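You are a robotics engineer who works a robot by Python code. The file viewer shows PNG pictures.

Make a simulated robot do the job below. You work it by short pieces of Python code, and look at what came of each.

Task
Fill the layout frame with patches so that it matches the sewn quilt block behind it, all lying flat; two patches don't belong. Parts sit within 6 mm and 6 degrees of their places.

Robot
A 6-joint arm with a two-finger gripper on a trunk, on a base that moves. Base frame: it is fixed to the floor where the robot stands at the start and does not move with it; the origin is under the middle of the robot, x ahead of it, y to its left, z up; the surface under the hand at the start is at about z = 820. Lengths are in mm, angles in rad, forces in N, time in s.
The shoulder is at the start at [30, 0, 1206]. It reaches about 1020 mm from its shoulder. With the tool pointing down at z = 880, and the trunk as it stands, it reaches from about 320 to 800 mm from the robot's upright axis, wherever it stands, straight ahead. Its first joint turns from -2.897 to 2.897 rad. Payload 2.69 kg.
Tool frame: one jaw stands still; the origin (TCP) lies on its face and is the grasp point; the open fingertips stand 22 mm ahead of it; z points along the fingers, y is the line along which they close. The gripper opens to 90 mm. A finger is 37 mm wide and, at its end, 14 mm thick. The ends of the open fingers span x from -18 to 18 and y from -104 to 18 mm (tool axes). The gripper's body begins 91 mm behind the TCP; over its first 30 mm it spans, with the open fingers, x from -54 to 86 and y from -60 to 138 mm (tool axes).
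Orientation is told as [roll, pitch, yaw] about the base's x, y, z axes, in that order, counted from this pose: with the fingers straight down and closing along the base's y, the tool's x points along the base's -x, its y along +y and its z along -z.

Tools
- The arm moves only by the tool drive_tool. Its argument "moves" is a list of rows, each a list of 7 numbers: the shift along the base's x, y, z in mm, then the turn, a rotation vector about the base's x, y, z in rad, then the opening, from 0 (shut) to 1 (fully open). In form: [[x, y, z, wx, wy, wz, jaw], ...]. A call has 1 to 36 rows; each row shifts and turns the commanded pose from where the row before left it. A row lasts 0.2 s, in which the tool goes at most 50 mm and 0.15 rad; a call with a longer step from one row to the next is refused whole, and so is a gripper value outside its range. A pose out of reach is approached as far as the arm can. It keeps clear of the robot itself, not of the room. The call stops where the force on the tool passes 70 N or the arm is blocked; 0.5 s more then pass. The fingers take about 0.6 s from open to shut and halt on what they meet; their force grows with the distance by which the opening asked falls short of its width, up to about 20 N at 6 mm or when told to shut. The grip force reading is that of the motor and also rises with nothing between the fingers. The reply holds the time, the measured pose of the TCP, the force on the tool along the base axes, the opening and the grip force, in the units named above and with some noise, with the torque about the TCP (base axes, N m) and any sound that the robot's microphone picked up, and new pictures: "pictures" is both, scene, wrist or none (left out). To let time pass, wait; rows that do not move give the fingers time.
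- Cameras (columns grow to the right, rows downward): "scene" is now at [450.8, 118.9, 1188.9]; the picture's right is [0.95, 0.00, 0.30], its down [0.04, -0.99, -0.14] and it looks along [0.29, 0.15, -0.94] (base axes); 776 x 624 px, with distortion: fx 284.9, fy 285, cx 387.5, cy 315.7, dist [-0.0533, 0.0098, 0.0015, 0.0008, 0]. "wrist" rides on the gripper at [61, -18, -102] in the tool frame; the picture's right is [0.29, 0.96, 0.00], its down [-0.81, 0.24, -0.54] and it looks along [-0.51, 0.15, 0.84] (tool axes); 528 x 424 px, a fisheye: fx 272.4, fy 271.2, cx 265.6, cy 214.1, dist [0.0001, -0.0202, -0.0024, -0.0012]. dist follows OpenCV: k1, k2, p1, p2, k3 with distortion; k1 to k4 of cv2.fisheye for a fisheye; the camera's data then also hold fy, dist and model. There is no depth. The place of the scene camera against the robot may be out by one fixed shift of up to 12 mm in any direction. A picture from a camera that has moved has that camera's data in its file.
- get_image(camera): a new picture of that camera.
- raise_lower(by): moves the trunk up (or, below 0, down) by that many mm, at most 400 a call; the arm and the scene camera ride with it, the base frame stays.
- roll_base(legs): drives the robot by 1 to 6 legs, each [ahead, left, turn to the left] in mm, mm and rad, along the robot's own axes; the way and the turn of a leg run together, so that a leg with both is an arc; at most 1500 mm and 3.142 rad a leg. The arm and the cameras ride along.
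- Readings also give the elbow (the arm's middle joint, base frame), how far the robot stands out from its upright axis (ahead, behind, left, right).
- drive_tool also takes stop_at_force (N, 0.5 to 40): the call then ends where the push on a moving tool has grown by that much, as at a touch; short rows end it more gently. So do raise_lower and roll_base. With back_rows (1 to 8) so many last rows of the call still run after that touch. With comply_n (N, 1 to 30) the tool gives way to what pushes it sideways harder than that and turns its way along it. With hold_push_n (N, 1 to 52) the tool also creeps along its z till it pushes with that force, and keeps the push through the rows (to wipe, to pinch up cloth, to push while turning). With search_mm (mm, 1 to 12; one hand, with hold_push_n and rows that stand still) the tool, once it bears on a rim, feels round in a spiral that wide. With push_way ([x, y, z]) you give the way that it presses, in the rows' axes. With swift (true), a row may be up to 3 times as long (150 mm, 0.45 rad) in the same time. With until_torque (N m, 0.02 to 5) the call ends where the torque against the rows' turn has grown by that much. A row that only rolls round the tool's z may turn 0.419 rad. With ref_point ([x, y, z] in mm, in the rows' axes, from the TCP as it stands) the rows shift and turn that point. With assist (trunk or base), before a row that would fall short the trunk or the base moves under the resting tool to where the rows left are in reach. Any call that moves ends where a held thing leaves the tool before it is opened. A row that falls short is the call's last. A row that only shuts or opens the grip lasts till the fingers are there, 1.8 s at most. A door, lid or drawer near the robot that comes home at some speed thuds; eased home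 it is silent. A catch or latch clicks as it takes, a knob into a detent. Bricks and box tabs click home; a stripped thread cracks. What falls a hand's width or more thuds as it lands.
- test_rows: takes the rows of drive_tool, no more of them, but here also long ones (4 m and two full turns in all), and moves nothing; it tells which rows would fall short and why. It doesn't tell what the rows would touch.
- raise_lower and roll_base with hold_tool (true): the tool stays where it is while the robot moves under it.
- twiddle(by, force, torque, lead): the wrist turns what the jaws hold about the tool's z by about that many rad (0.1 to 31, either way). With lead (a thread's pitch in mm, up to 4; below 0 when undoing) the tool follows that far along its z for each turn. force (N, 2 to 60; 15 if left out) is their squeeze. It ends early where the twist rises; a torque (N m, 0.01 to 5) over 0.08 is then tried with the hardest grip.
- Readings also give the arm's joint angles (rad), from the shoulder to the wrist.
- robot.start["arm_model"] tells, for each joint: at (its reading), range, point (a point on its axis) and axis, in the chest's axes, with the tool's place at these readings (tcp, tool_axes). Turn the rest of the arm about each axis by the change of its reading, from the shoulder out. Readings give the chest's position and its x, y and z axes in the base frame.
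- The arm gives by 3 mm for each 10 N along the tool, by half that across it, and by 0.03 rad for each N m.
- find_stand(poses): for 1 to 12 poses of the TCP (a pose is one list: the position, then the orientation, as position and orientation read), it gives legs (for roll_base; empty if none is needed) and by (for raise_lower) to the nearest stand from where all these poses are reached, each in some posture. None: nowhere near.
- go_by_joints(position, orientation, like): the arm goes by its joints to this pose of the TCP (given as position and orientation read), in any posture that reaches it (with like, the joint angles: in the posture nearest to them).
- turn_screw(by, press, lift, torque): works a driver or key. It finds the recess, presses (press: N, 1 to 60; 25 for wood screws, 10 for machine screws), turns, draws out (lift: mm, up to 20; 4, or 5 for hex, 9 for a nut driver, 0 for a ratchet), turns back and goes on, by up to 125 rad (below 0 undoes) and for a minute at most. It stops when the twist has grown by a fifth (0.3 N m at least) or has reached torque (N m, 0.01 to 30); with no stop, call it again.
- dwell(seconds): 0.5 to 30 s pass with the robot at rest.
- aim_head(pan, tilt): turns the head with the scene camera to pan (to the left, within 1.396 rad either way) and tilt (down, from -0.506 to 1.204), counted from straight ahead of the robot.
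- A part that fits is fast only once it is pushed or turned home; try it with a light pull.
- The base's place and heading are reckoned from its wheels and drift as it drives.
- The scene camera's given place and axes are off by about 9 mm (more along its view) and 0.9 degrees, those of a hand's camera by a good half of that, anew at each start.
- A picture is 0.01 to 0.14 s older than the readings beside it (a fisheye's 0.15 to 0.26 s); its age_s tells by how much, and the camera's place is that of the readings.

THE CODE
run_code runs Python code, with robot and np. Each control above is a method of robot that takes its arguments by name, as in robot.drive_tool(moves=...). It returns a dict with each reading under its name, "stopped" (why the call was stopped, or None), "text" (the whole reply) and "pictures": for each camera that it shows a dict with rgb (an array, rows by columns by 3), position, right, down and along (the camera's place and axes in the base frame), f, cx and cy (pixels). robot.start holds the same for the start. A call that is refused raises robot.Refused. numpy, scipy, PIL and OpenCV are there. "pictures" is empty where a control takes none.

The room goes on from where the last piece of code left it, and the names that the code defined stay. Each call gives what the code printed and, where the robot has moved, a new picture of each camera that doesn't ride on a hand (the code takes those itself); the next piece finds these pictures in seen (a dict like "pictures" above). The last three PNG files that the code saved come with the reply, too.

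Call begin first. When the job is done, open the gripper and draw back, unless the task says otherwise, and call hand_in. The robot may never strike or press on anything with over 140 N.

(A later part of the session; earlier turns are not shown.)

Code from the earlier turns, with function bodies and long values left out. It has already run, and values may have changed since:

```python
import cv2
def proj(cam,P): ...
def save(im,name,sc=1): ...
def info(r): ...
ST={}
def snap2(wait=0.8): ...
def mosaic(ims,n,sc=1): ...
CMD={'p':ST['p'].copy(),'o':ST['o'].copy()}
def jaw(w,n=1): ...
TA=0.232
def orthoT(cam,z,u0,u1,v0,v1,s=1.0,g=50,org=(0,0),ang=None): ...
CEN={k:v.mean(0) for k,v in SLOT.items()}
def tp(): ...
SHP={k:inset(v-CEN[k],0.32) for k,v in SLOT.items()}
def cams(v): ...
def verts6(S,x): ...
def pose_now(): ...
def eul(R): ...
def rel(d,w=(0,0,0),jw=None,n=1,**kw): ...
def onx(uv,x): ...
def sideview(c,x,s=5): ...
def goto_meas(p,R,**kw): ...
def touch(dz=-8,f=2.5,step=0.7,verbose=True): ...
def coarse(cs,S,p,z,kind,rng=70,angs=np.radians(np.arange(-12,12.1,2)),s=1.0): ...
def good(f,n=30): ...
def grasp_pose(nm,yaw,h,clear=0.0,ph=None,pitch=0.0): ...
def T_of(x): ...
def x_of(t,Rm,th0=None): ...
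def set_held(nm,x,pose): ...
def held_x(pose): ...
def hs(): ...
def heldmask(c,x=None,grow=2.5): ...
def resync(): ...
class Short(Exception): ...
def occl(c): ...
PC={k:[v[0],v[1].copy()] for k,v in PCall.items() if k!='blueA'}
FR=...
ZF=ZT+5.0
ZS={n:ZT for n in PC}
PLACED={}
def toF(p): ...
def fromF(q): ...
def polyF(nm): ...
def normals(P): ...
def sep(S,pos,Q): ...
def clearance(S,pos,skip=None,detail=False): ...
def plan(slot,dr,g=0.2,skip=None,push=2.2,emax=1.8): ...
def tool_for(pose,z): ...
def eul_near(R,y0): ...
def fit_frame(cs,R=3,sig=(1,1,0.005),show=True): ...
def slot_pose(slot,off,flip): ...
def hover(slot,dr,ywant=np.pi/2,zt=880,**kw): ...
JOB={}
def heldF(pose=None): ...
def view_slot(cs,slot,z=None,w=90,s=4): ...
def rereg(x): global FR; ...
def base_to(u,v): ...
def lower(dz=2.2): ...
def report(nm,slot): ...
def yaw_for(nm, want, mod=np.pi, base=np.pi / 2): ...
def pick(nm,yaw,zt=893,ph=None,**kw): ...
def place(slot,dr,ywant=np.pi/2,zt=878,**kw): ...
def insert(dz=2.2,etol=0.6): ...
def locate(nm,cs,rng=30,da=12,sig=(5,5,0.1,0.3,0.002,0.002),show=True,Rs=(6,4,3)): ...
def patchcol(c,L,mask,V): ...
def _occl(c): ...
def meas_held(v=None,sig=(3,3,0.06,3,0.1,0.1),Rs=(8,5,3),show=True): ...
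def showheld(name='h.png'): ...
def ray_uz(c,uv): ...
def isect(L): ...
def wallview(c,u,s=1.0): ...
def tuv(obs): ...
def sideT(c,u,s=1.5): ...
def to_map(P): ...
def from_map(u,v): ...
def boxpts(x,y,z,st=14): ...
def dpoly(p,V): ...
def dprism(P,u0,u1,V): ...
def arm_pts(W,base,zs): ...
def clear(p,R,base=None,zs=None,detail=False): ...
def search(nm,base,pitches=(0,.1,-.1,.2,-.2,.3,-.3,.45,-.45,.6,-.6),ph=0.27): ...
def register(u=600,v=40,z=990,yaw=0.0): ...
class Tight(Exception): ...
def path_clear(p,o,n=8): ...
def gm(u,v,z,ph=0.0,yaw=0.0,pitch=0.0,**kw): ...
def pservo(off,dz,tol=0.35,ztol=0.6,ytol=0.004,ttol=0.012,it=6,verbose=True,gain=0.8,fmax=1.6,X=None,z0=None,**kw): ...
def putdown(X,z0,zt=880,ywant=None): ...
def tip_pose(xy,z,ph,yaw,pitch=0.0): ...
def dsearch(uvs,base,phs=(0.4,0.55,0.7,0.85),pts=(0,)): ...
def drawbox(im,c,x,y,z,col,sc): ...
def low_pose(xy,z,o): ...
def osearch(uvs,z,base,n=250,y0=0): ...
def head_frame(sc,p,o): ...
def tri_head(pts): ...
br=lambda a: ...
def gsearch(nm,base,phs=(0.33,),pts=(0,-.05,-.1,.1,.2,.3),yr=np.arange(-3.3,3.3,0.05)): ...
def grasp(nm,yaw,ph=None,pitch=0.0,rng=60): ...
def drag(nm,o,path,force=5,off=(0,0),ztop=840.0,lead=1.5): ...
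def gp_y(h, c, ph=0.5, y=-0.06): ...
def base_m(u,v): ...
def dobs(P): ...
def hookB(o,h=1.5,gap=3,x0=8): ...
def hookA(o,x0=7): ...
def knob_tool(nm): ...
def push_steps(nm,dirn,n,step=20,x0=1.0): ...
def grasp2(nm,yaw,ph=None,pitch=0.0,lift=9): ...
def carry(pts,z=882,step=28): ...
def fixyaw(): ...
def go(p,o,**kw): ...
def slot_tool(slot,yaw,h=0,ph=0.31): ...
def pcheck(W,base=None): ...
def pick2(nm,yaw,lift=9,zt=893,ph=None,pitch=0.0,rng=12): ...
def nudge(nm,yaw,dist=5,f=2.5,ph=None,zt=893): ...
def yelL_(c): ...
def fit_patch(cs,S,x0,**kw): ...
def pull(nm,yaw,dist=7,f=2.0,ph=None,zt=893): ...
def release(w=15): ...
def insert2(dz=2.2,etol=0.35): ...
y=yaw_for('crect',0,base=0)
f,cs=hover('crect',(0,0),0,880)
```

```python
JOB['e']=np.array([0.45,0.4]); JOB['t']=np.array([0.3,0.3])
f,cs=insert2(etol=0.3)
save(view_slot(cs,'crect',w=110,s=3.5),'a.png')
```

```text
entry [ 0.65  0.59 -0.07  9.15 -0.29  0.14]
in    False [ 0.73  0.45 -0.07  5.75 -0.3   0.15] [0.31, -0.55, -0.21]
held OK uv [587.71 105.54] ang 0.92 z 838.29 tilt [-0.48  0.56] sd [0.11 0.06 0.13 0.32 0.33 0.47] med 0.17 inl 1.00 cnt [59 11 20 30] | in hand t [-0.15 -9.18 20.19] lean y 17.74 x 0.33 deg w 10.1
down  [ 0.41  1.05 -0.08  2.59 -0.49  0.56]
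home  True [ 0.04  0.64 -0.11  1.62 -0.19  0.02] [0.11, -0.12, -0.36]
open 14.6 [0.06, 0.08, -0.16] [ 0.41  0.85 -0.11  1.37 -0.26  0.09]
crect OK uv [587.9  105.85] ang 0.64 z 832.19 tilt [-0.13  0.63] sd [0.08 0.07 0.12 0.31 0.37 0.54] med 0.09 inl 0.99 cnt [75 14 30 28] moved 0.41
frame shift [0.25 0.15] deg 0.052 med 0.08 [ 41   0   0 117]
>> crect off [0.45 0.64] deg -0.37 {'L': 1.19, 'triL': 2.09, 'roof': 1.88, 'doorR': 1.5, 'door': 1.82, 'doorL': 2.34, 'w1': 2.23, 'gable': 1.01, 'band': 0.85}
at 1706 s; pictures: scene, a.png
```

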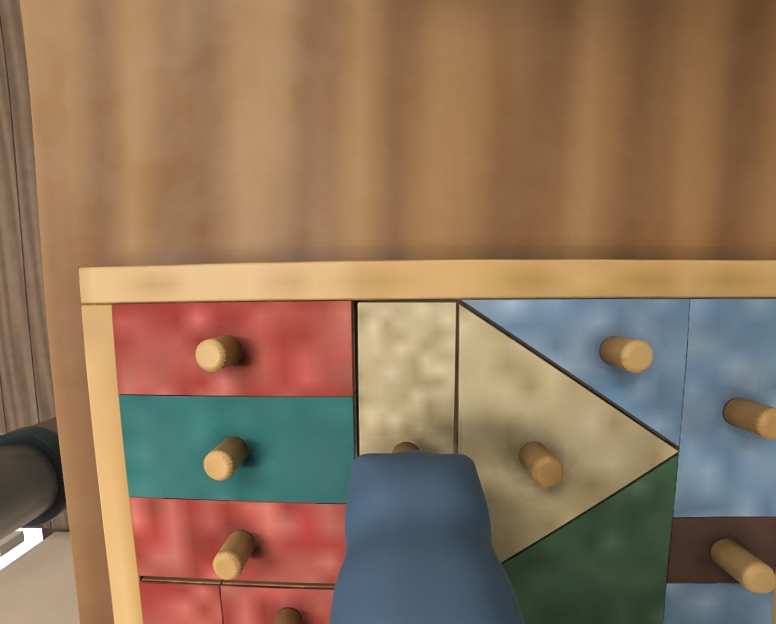

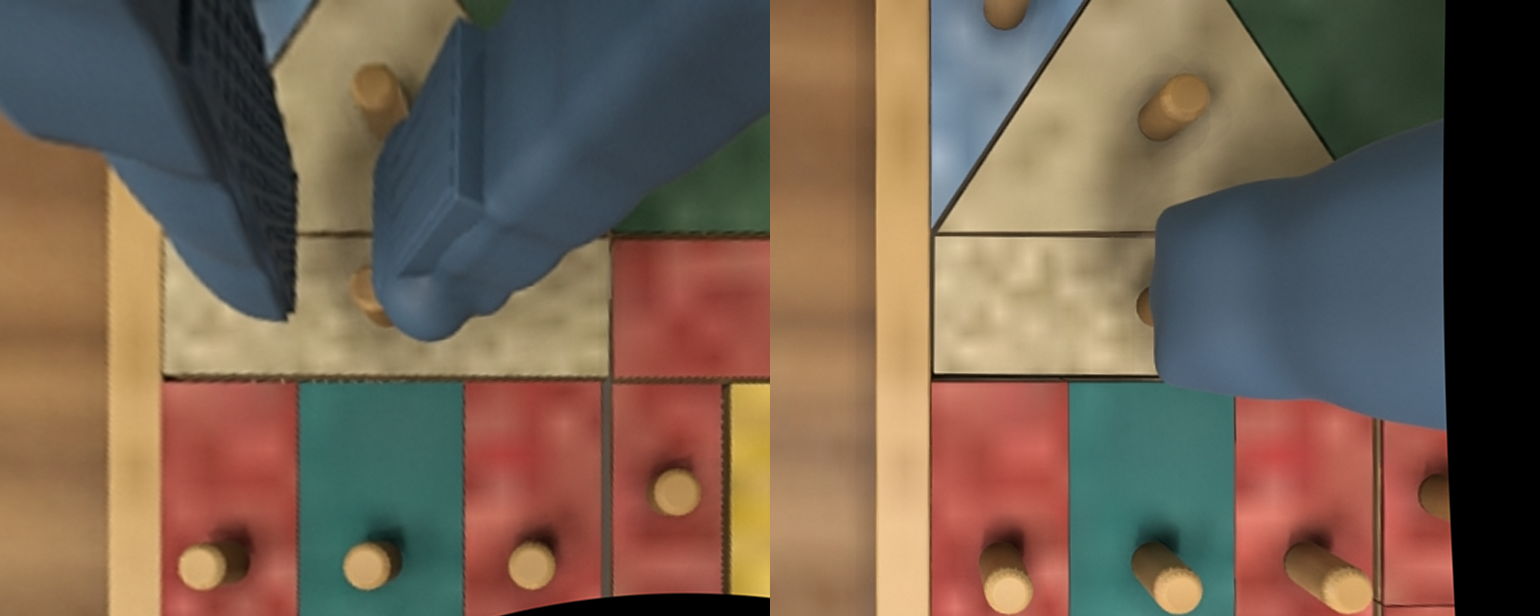

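```python
rel((0,0,70))
VV=[]
for u,v,z,yw in [(600,-70,1010,0.0),(690,20,1010,1.57),(600,90,1010,2.75),(610,-170,1000,0.0),(560,10,960,0.0),(660,90,960,0.0),(660,-90,960,1.57)]:
    gm(u,v,z,0,yw); cs=cams(snap2()); fit_frame(cs); VV.append(cs)
allc=[c for cs in VV for c in cs if True]
RES={}
for sl,nm in PLACED.items():
    t,p=PC[nm]; kn=[np.r_[qq[:2],ZS[k]] for k,(tt,qq) in PC.items() if k!=nm and np.linalg.norm(qq[:2]-p[:2])<170]
    f=fit_patch(allc,SHP[t],np.r_[p,ZF,0,0],sig=(3,3,0.05,3,0.08,0.08),Rs=(3,2),knobs=kn)
    q=toF(f['x'][:3]); off=q[:2]-CEN[sl]; a=(q[2]+np.pi/2)%np.pi-np.pi/2; V=verts6(SHP[t],f['x'])
    RES[sl]=f; print('%-6s off %5.1f %5.1f |%.1f| deg %5.2f  corner z-ZF %5.2f..%5.2f  n %d inl %.2f'%(sl,*off,np.linalg.norm(off),np.degrees(a),V[:,2].min()-ZF,V[:,2].max()-ZF,f['cnt'].sum(),f['inl']))
print(len(PLACED),len(CEN))
ims=[orthoT(VV[i][1],ZF,-180,180,-195,195,2.2,0,org=FR[:2],ang=FR[2]+np.pi/2) for i in (0,1)]
save(mosaic(ims,2),'a.png')
```

```text
frame shift [-0.    0.04] deg 0.001 med 0.08 [122 121  71   0]
frame shift [ 0.14 -0.06] deg 0.039 med 0.08 [  0  91 127  68]
frame shift [0.31 0.14] deg 0.055 med 0.09 [ 62  23  87 121]
frame shift [-0.09  0.04] deg 0.048 med 0.05 [87 79 49  0]
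frame shift [0.09 0.08] deg 0.008 med 0.06 [134  99  66  56]
frame shift [ 0.23 -0.01] deg 0.047 med 0.05 [ 87   0 118 139]
frame shift [ 0.16 -0.02] deg 0.039 med 0.06 [  8 149 126  10]
sky1   off  -0.7   0.9 |1.1| deg  0.02  corner z-ZF -0.19.. 0.04  n 648 inl 0.99
ch1    off  -1.2   0.5 |1.3| deg  0.07  corner z-ZF -0.18.. 0.18  n 433 inl 1.00
sky2   off  -1.8   0.9 |2.0| deg -0.00  corner z-ZF -0.17..-0.03  n 1032 inl 1.00
triL   off  -0.5   1.6 |1.7| deg  0.06  corner z-ZF -0.03.. 0.30  n 704 inl 0.91
ch2    off  -2.4   0.2 |2.4| deg -0.11  corner z-ZF -0.12.. 1.18  n 440 inl 0.83
sill   off   1.0  -0.7 |1.2| deg  0.10  corner z-ZF -0.53..-0.06  n 1726 inl 0.97
sky3   off  -1.0   1.0 |1.4| deg -0.09  corner z-ZF -0.26.. 0.44  n 577 inl 0.98
triR   off   1.0   1.4 |1.7| deg  0.10  corner z-ZF -0.37..-0.19  n 829 inl 0.99
roof   off   1.5   0.8 |1.7| deg -0.01  corner z-ZF  0.46.. 0.92  n 2097 inl 0.81
w3     off   0.8  -1.2 |1.5| deg  0.44  corner z-ZF -0.89.. 0.39  n 625 inl 0.95
y2     off   1.3  -0.8 |1.5| deg -0.03  corner z-ZF -0.43.. 0.59  n 968 inl 0.97
w2     off   1.9  -1.3 |2.3| deg  0.24  corner z-ZF -0.56.. 0.22  n 786 inl 0.99
doorR  off  -1.7  -0.8 |1.9| deg  0.11  corner z-ZF -0.18.. 0.09  n 1027 inl 0.95
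door   off  -1.1  -0.8 |1.3| deg  0.03  corner z-ZF -0.29.. 0.26  n 996 inl 1.00
doorL  off  -0.6  -1.0 |1.1| deg  0.05  corner z-ZF -0.35..-0.12  n 766 inl 1.00
y1     off   2.4  -0.8 |2.6| deg  0.12  corner z-ZF -0.29.. 0.86  n 885 inl 0.88
w1     off   0.7  -1.5 |1.7| deg  0.11  corner z-ZF -0.20.. 0.34  n 719 inl 0.97
gable  off   0.7   1.5 |1.7| deg  0.12  corner z-ZF -0.10.. 0.19  n 1421 inl 1.00
band   off   1.0  -0.1 |1.0| deg  0.09  corner z-ZF -0.28..-0.06  n 2047 inl 0.94
crect  off   0.3   0.4 |0.5| deg -0.31  corner z-ZF -0.64.. 0.18  n 1314 inl 0.99
20 20
at 1731 s; pictures: scene, a.png
```

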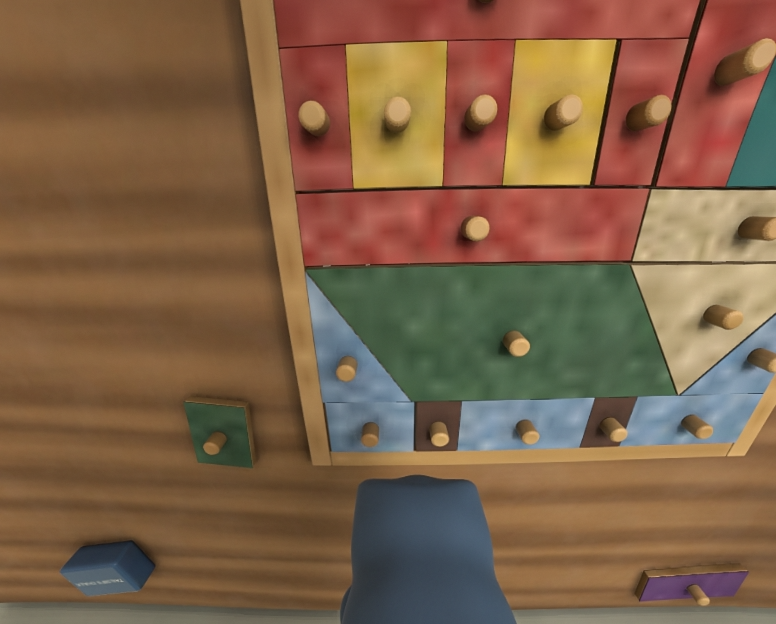

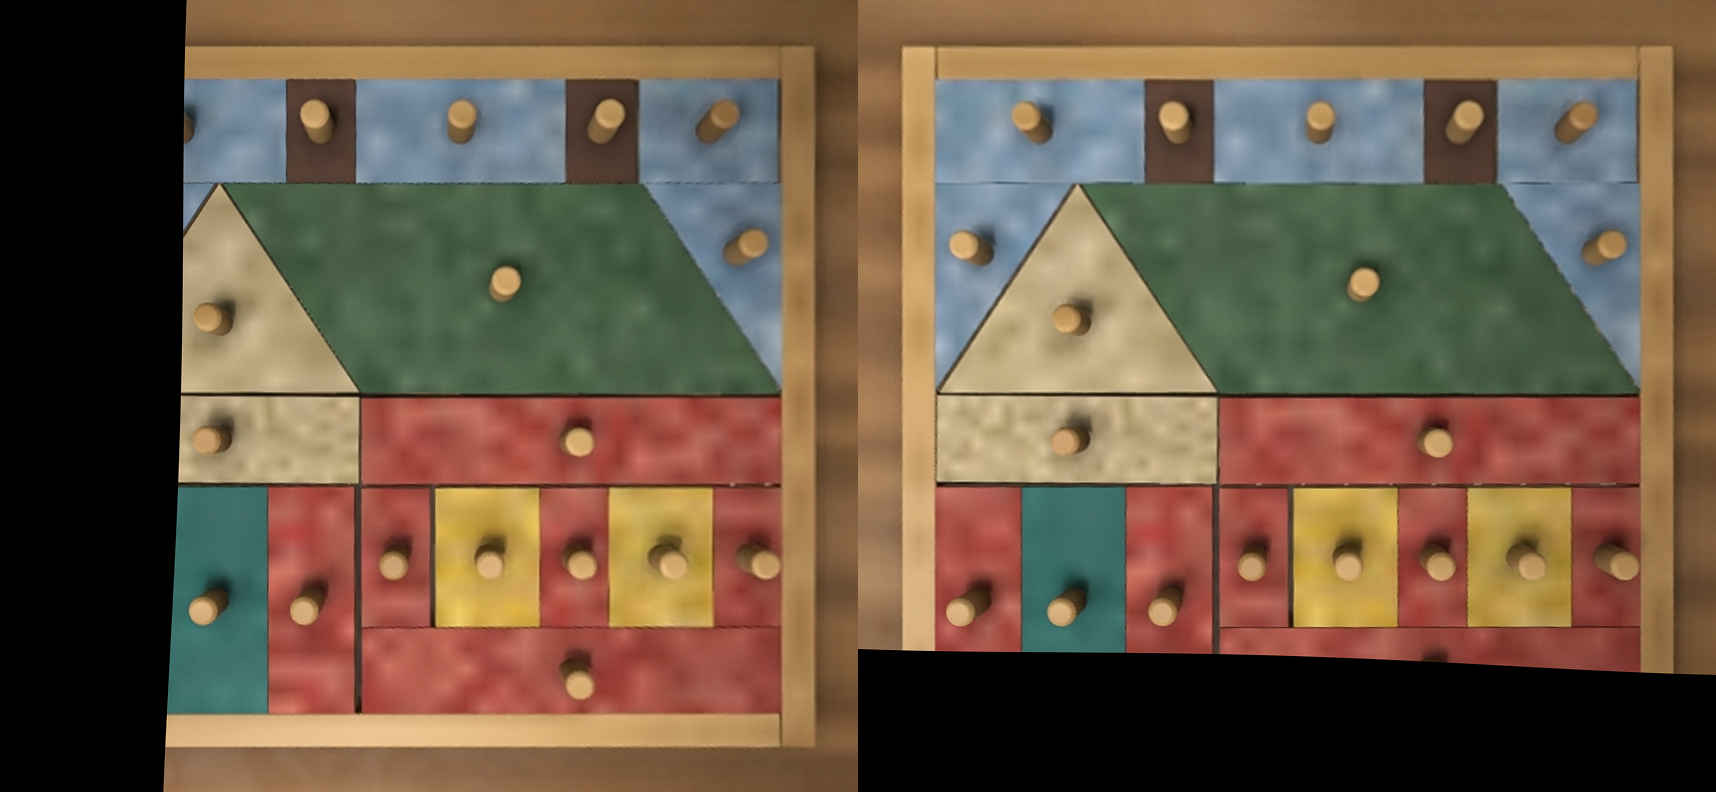

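```python
gm(640,-20,1040,0,2.2); gm(720,150,1060,-0.45,3.05); cs=cams(snap2()); EC=cs
def board(c,s=2.0):
    a=np.arange(546,925,1/s); b=np.arange(330,-10,-1/s); A,B=np.meshgrid(a,b)
    dvv,dz=163/320.5,276/320.5
    V=322+B*dvv; Z=824+B*dz
    o=from_map(0,0); eu=from_map(1,0)-o; ev=from_map(0,1)-o
    P=np.concatenate([o+A[...,None]*eu+V[...,None]*ev,Z[...,None]],-1)
    uv=proj(c,P).astype(np.float32); return cv2.remap(c['rgb'],uv[...,0],uv[...,1],cv2.INTER_CUBIC)
ref=board(cs[1])
gm(640,0,1040,0,2.2); gm(640,0,1060,0,1.57); cs=cams(snap2())
own=orthoT(cs[1],ZF,-170,170,-189.5,189.5,2.0,0,org=FR[:2],ang=FR[2]+np.pi/2)
save(mosaic([ref,own],2),'a.png')
for nm in ['greenX','purple']: locate(nm,cs,0)
# knob tops: triangulate from the scene views
for sl,nm in PLACED.items():
    P0=np.r_[RES[sl]['x'][:2],ZF+12.5]; Am=np.zeros((3,3)); bm=np.zeros(3); n=0
    for vv in VV+[cs]:
        c=vv[1]; th=np.linspace(0,2*np.pi,24,endpoint=False)
        u0=proj(c,P0[None])[0]
        if not(25<u0[0]<750 and 25<u0[1]<600) or c['m'][int(u0[1])-14:int(u0[1])+14,int(u0[0])-14:int(u0[0])+14].any(): continue
        n+=1
    RES[sl]['n']=n
ims=[]
for vv in (VV[4],VV[5],VV[6]):
    c=vv[1]; im=cv2.resize(c['rgb'],None,fx=2,fy=2,interpolation=cv2.INTER_CUBIC); th=np.linspace(0,2*np.pi,40)
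    for sl in PLACED:
        P=np.c_[RES[sl]['x'][0]+6*np.cos(th),RES[sl]['x'][1]+6*np.sin(th),np.full(40,ZF+11.5)]
        cv2.polylines(im,[np.int32((proj(c,P)*2+0.5)*16)],True,(0,255,255),1,cv2.LINE_AA,4)
    ims.append(im)
save(ims[0],'k1.png'); save(ims[2],'k2.png')
```

```text
Traceback (most recent call last):
  File "code54", line 12, in gm
    def gm(u,v,z,ph=0.0,yaw=0.0,pitch=0.0,**kw): return go(np.r_[from_map(u,v),z],(ph,pitch,TA+yaw),**kw)
                                                        ~~^^^^^^^^^^^^^^^^^^^^^^^^^^^^^^^^^^^^^^^^^^^^^^^
  File "code87", line 7, in go
    fixyaw(); return _go2(p,o,**kw)
                     ~~~~^^^^^^^^^^
  File "code54", line 11, in go
    return _go(p,o,**kw)
  File "code38", line 13, in go
    if 'every row is in reach' not in t: raise Short(t)
                                         ^^^^^^^^^^^^^^
Short: would fall short: row 8, 9, 10 (row 8: joint 6 at its end (1 is at the shoulder); short by 8.0 mm and 0.07 rad; another posture of the arm reaches the last pose; with assist the robot looks for a place from which the rows are in reach)
at 1732 s; pictures: scene
```

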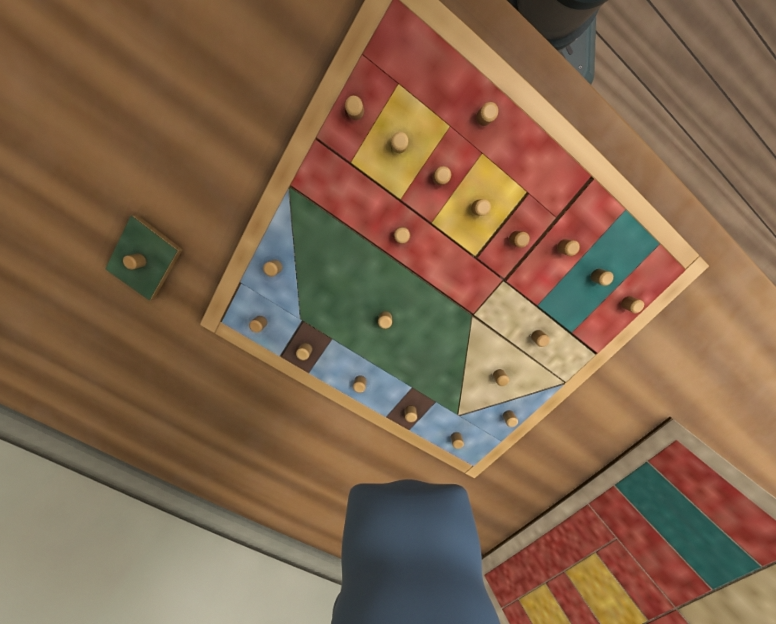

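```python
gm(640,0,1040,0,1.0); gm(680,40,1020,0.3,0.0); gm(730,130,960,1.1,0.0); cs=cams(snap2()); EC=cs
def board(c,s=2.0):
    a=np.arange(546,925,1/s); b=np.arange(330,-10,-1/s); A,B=np.meshgrid(a,b)
    dvv,dz=163/320.5,276/320.5
    V=322+B*dvv; Z=824+B*dz
    o=from_map(0,0); eu=from_map(1,0)-o; ev=from_map(0,1)-o
    P=np.concatenate([o+A[...,None]*eu+V[...,None]*ev,Z[...,None]],-1)
    uv=proj(c,P).astype(np.float32); return cv2.remap(c['rgb'],uv[...,0],uv[...,1],cv2.INTER_CUBIC)
ref=board(cs[1])
gm(680,40,1020,0.3,0.0); gm(670,10,1060,0,1.57); cs=cams(snap2())
own=orthoT(cs[1],ZF,-170,170,-189.5,189.5,2.0,0,org=FR[:2],ang=FR[2]+np.pi/2)
save(mosaic([ref,own],2),'a.png')
ims=[]
for vv in (VV[4],VV[6]):
    c=vv[1]; im=cv2.resize(c['rgb'],None,fx=2,fy=2,interpolation=cv2.INTER_CUBIC); th=np.linspace(0,2*np.pi,40)
    for sl in PLACED:
        P=np.c_[RES[sl]['x'][0]+6*np.cos(th),RES[sl]['x'][1]+6*np.sin(th),np.full(40,ZF+11.5)]
        cv2.polylines(im,[np.int32((proj(c,P)*2+0.5)*16)],True,(0,255,255),1,cv2.LINE_AA,4)
    ims.append(im)
save(ims[0],'k1.png'); save(ims[1],'k2.png')
```

```text
at 1746 s; pictures: scene, a.png, k1.png, k2.png
```

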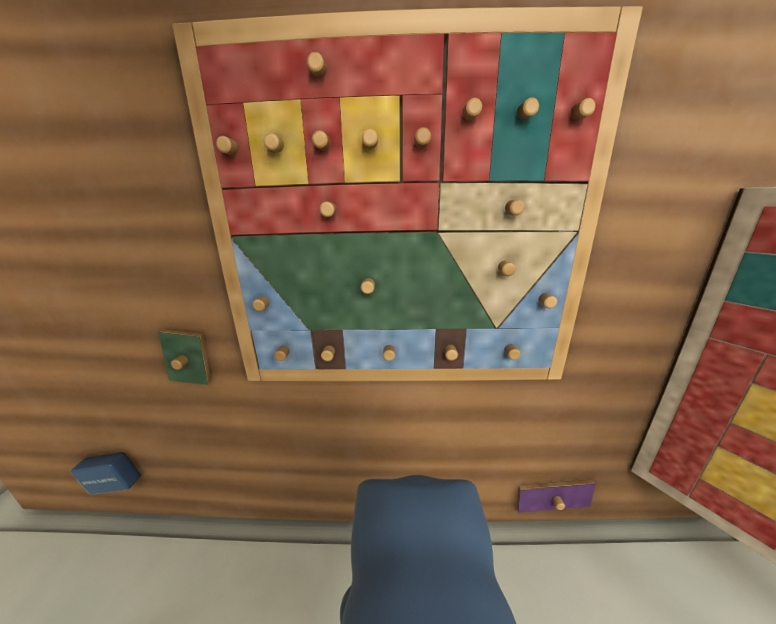

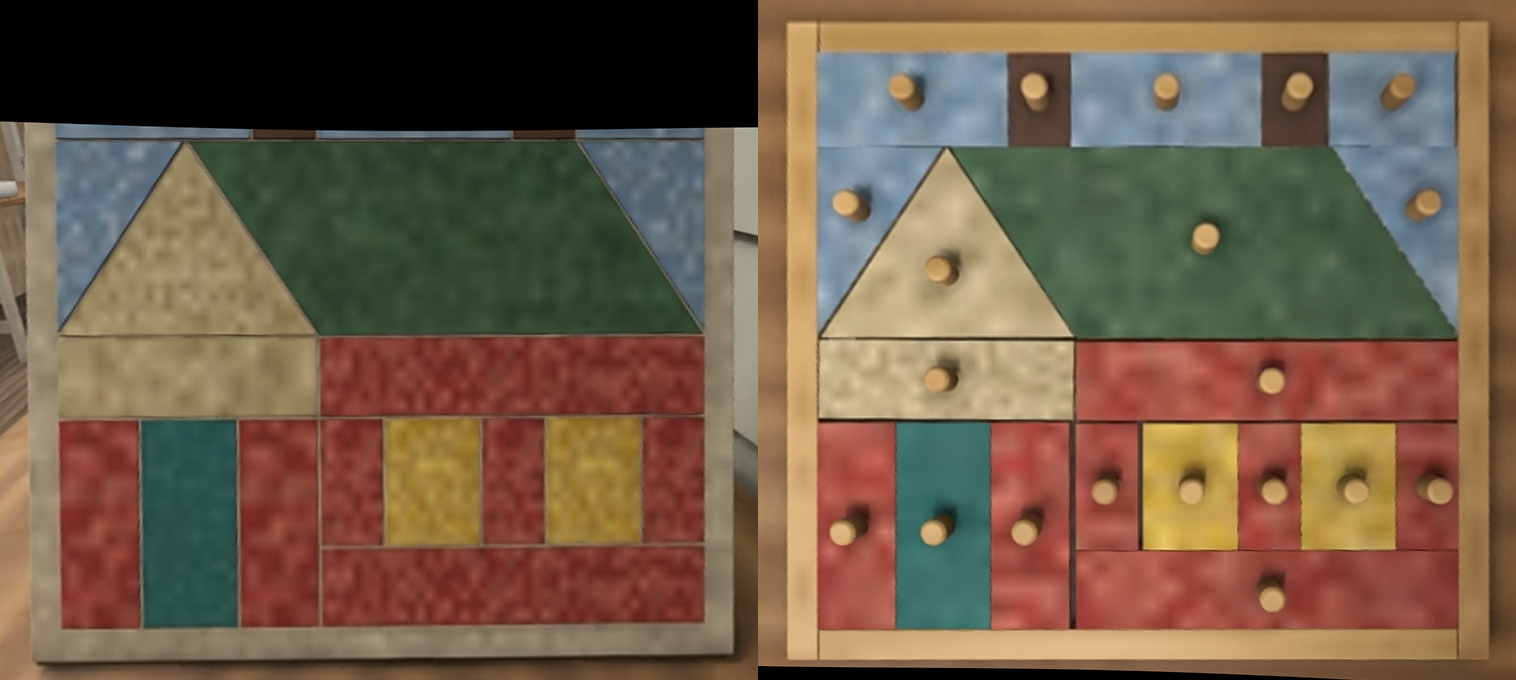

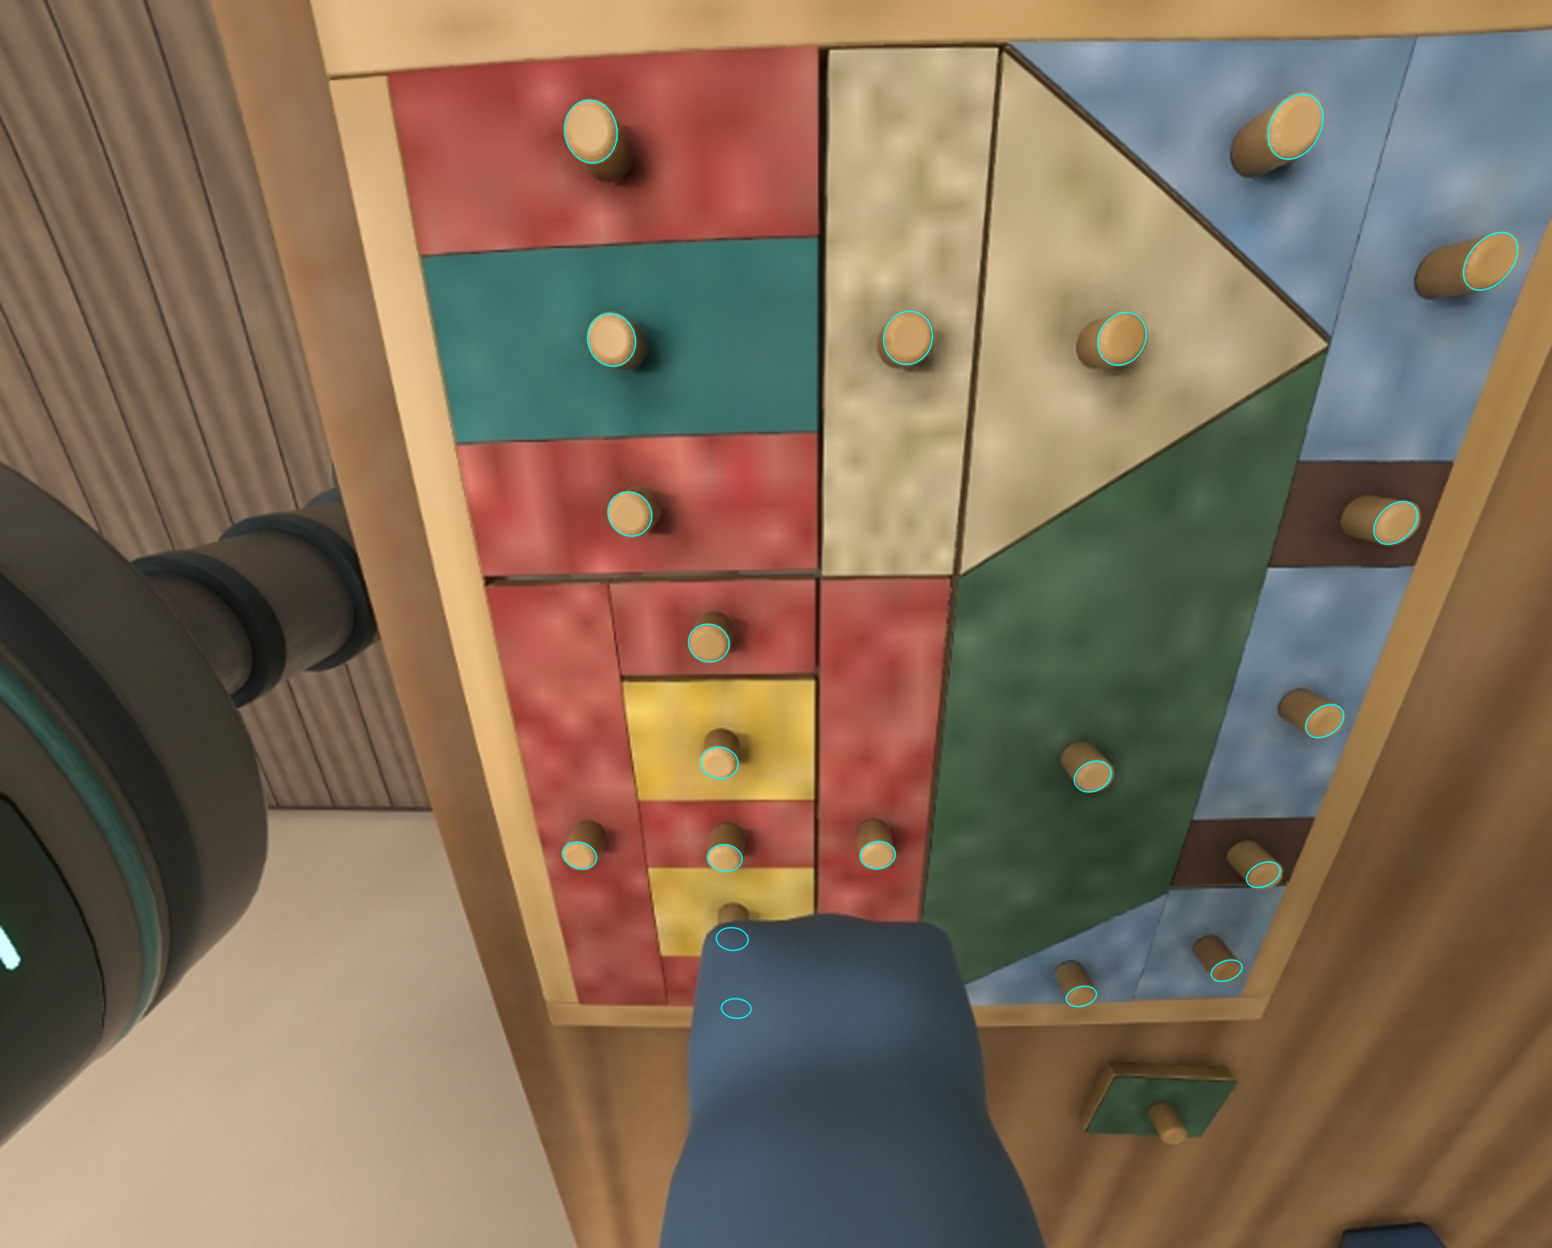

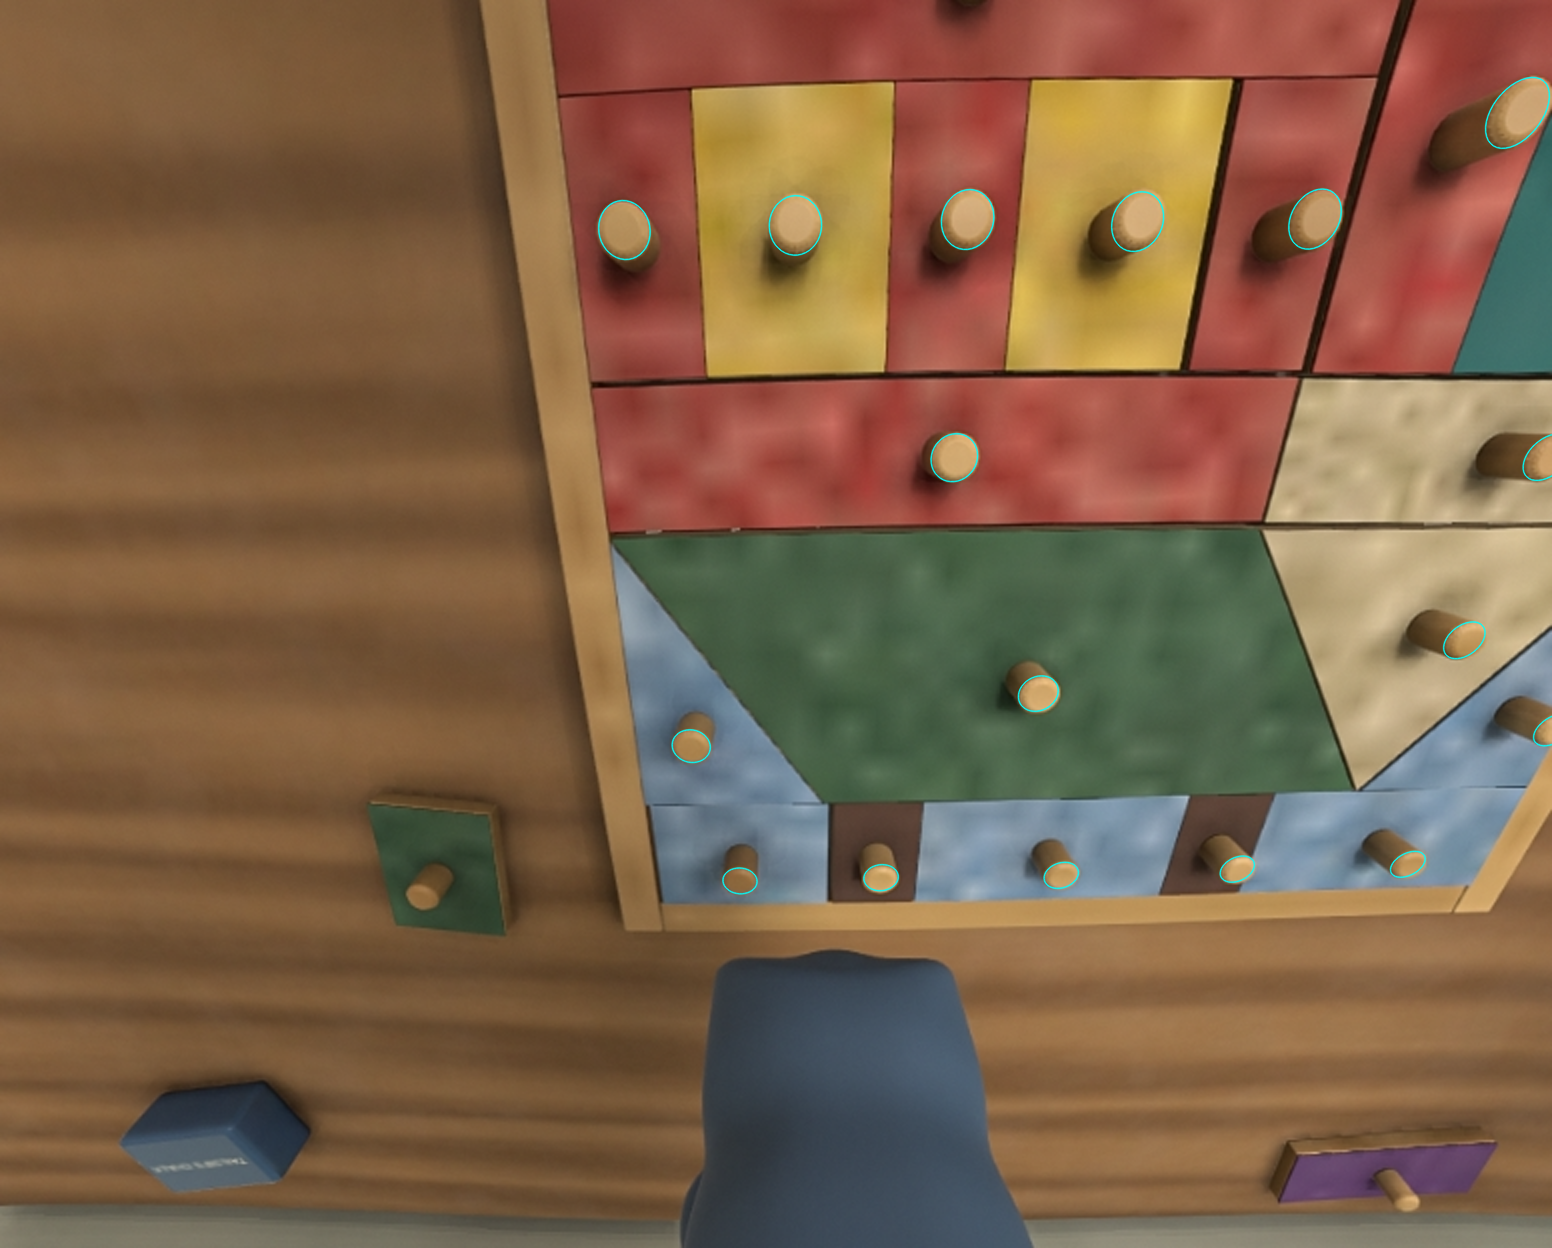

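```python
for nm in ['greenX','purple']: locate(nm,cs,0)
gm(600,-20,1070,0,0.6); gm(530,-70,1080,0,0.0); r=jaw(90,2)
cs=cams(snap2(2.0)); fit_frame(cs); info(ST['r'])
```

```text
greenX OK uv [ 747.93 -236.34] ang -5.67 z 827.46 tilt [-0.    0.02] sd [0.32 0.3  0.6  0.29 0.11 0.11] med 0.09 inl 1.00 cnt [17 23 18 23] moved 0.38
purple BAD uv [966.59 232.85] ang 96.77 z 827.50 tilt [0. 0.] sd [4.7  1.74 1.12 0.3  0.11 0.11] med 0.03 inl 1.00 cnt [34  0 17  0] moved 0.28
frame shift [-0.04 -0.04] deg 0.029 med 0.09 [168 146  79   0]
stopped None; time 1752.6; position [535.1, 52.5, 1080.7]; orientation [-0.008, 0.005, 0.229]; ft_force [0.0, 0.2, -0.6]; grip_width 90.0; grasp_force 0.0;
at 1753 s; pictures: scene
```

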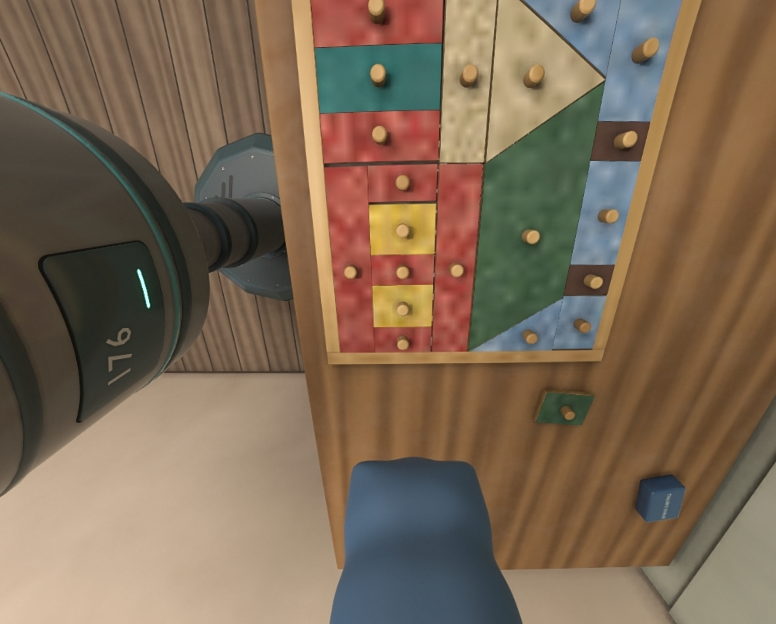

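Request:
hand_in()

```text
Handed in.
```

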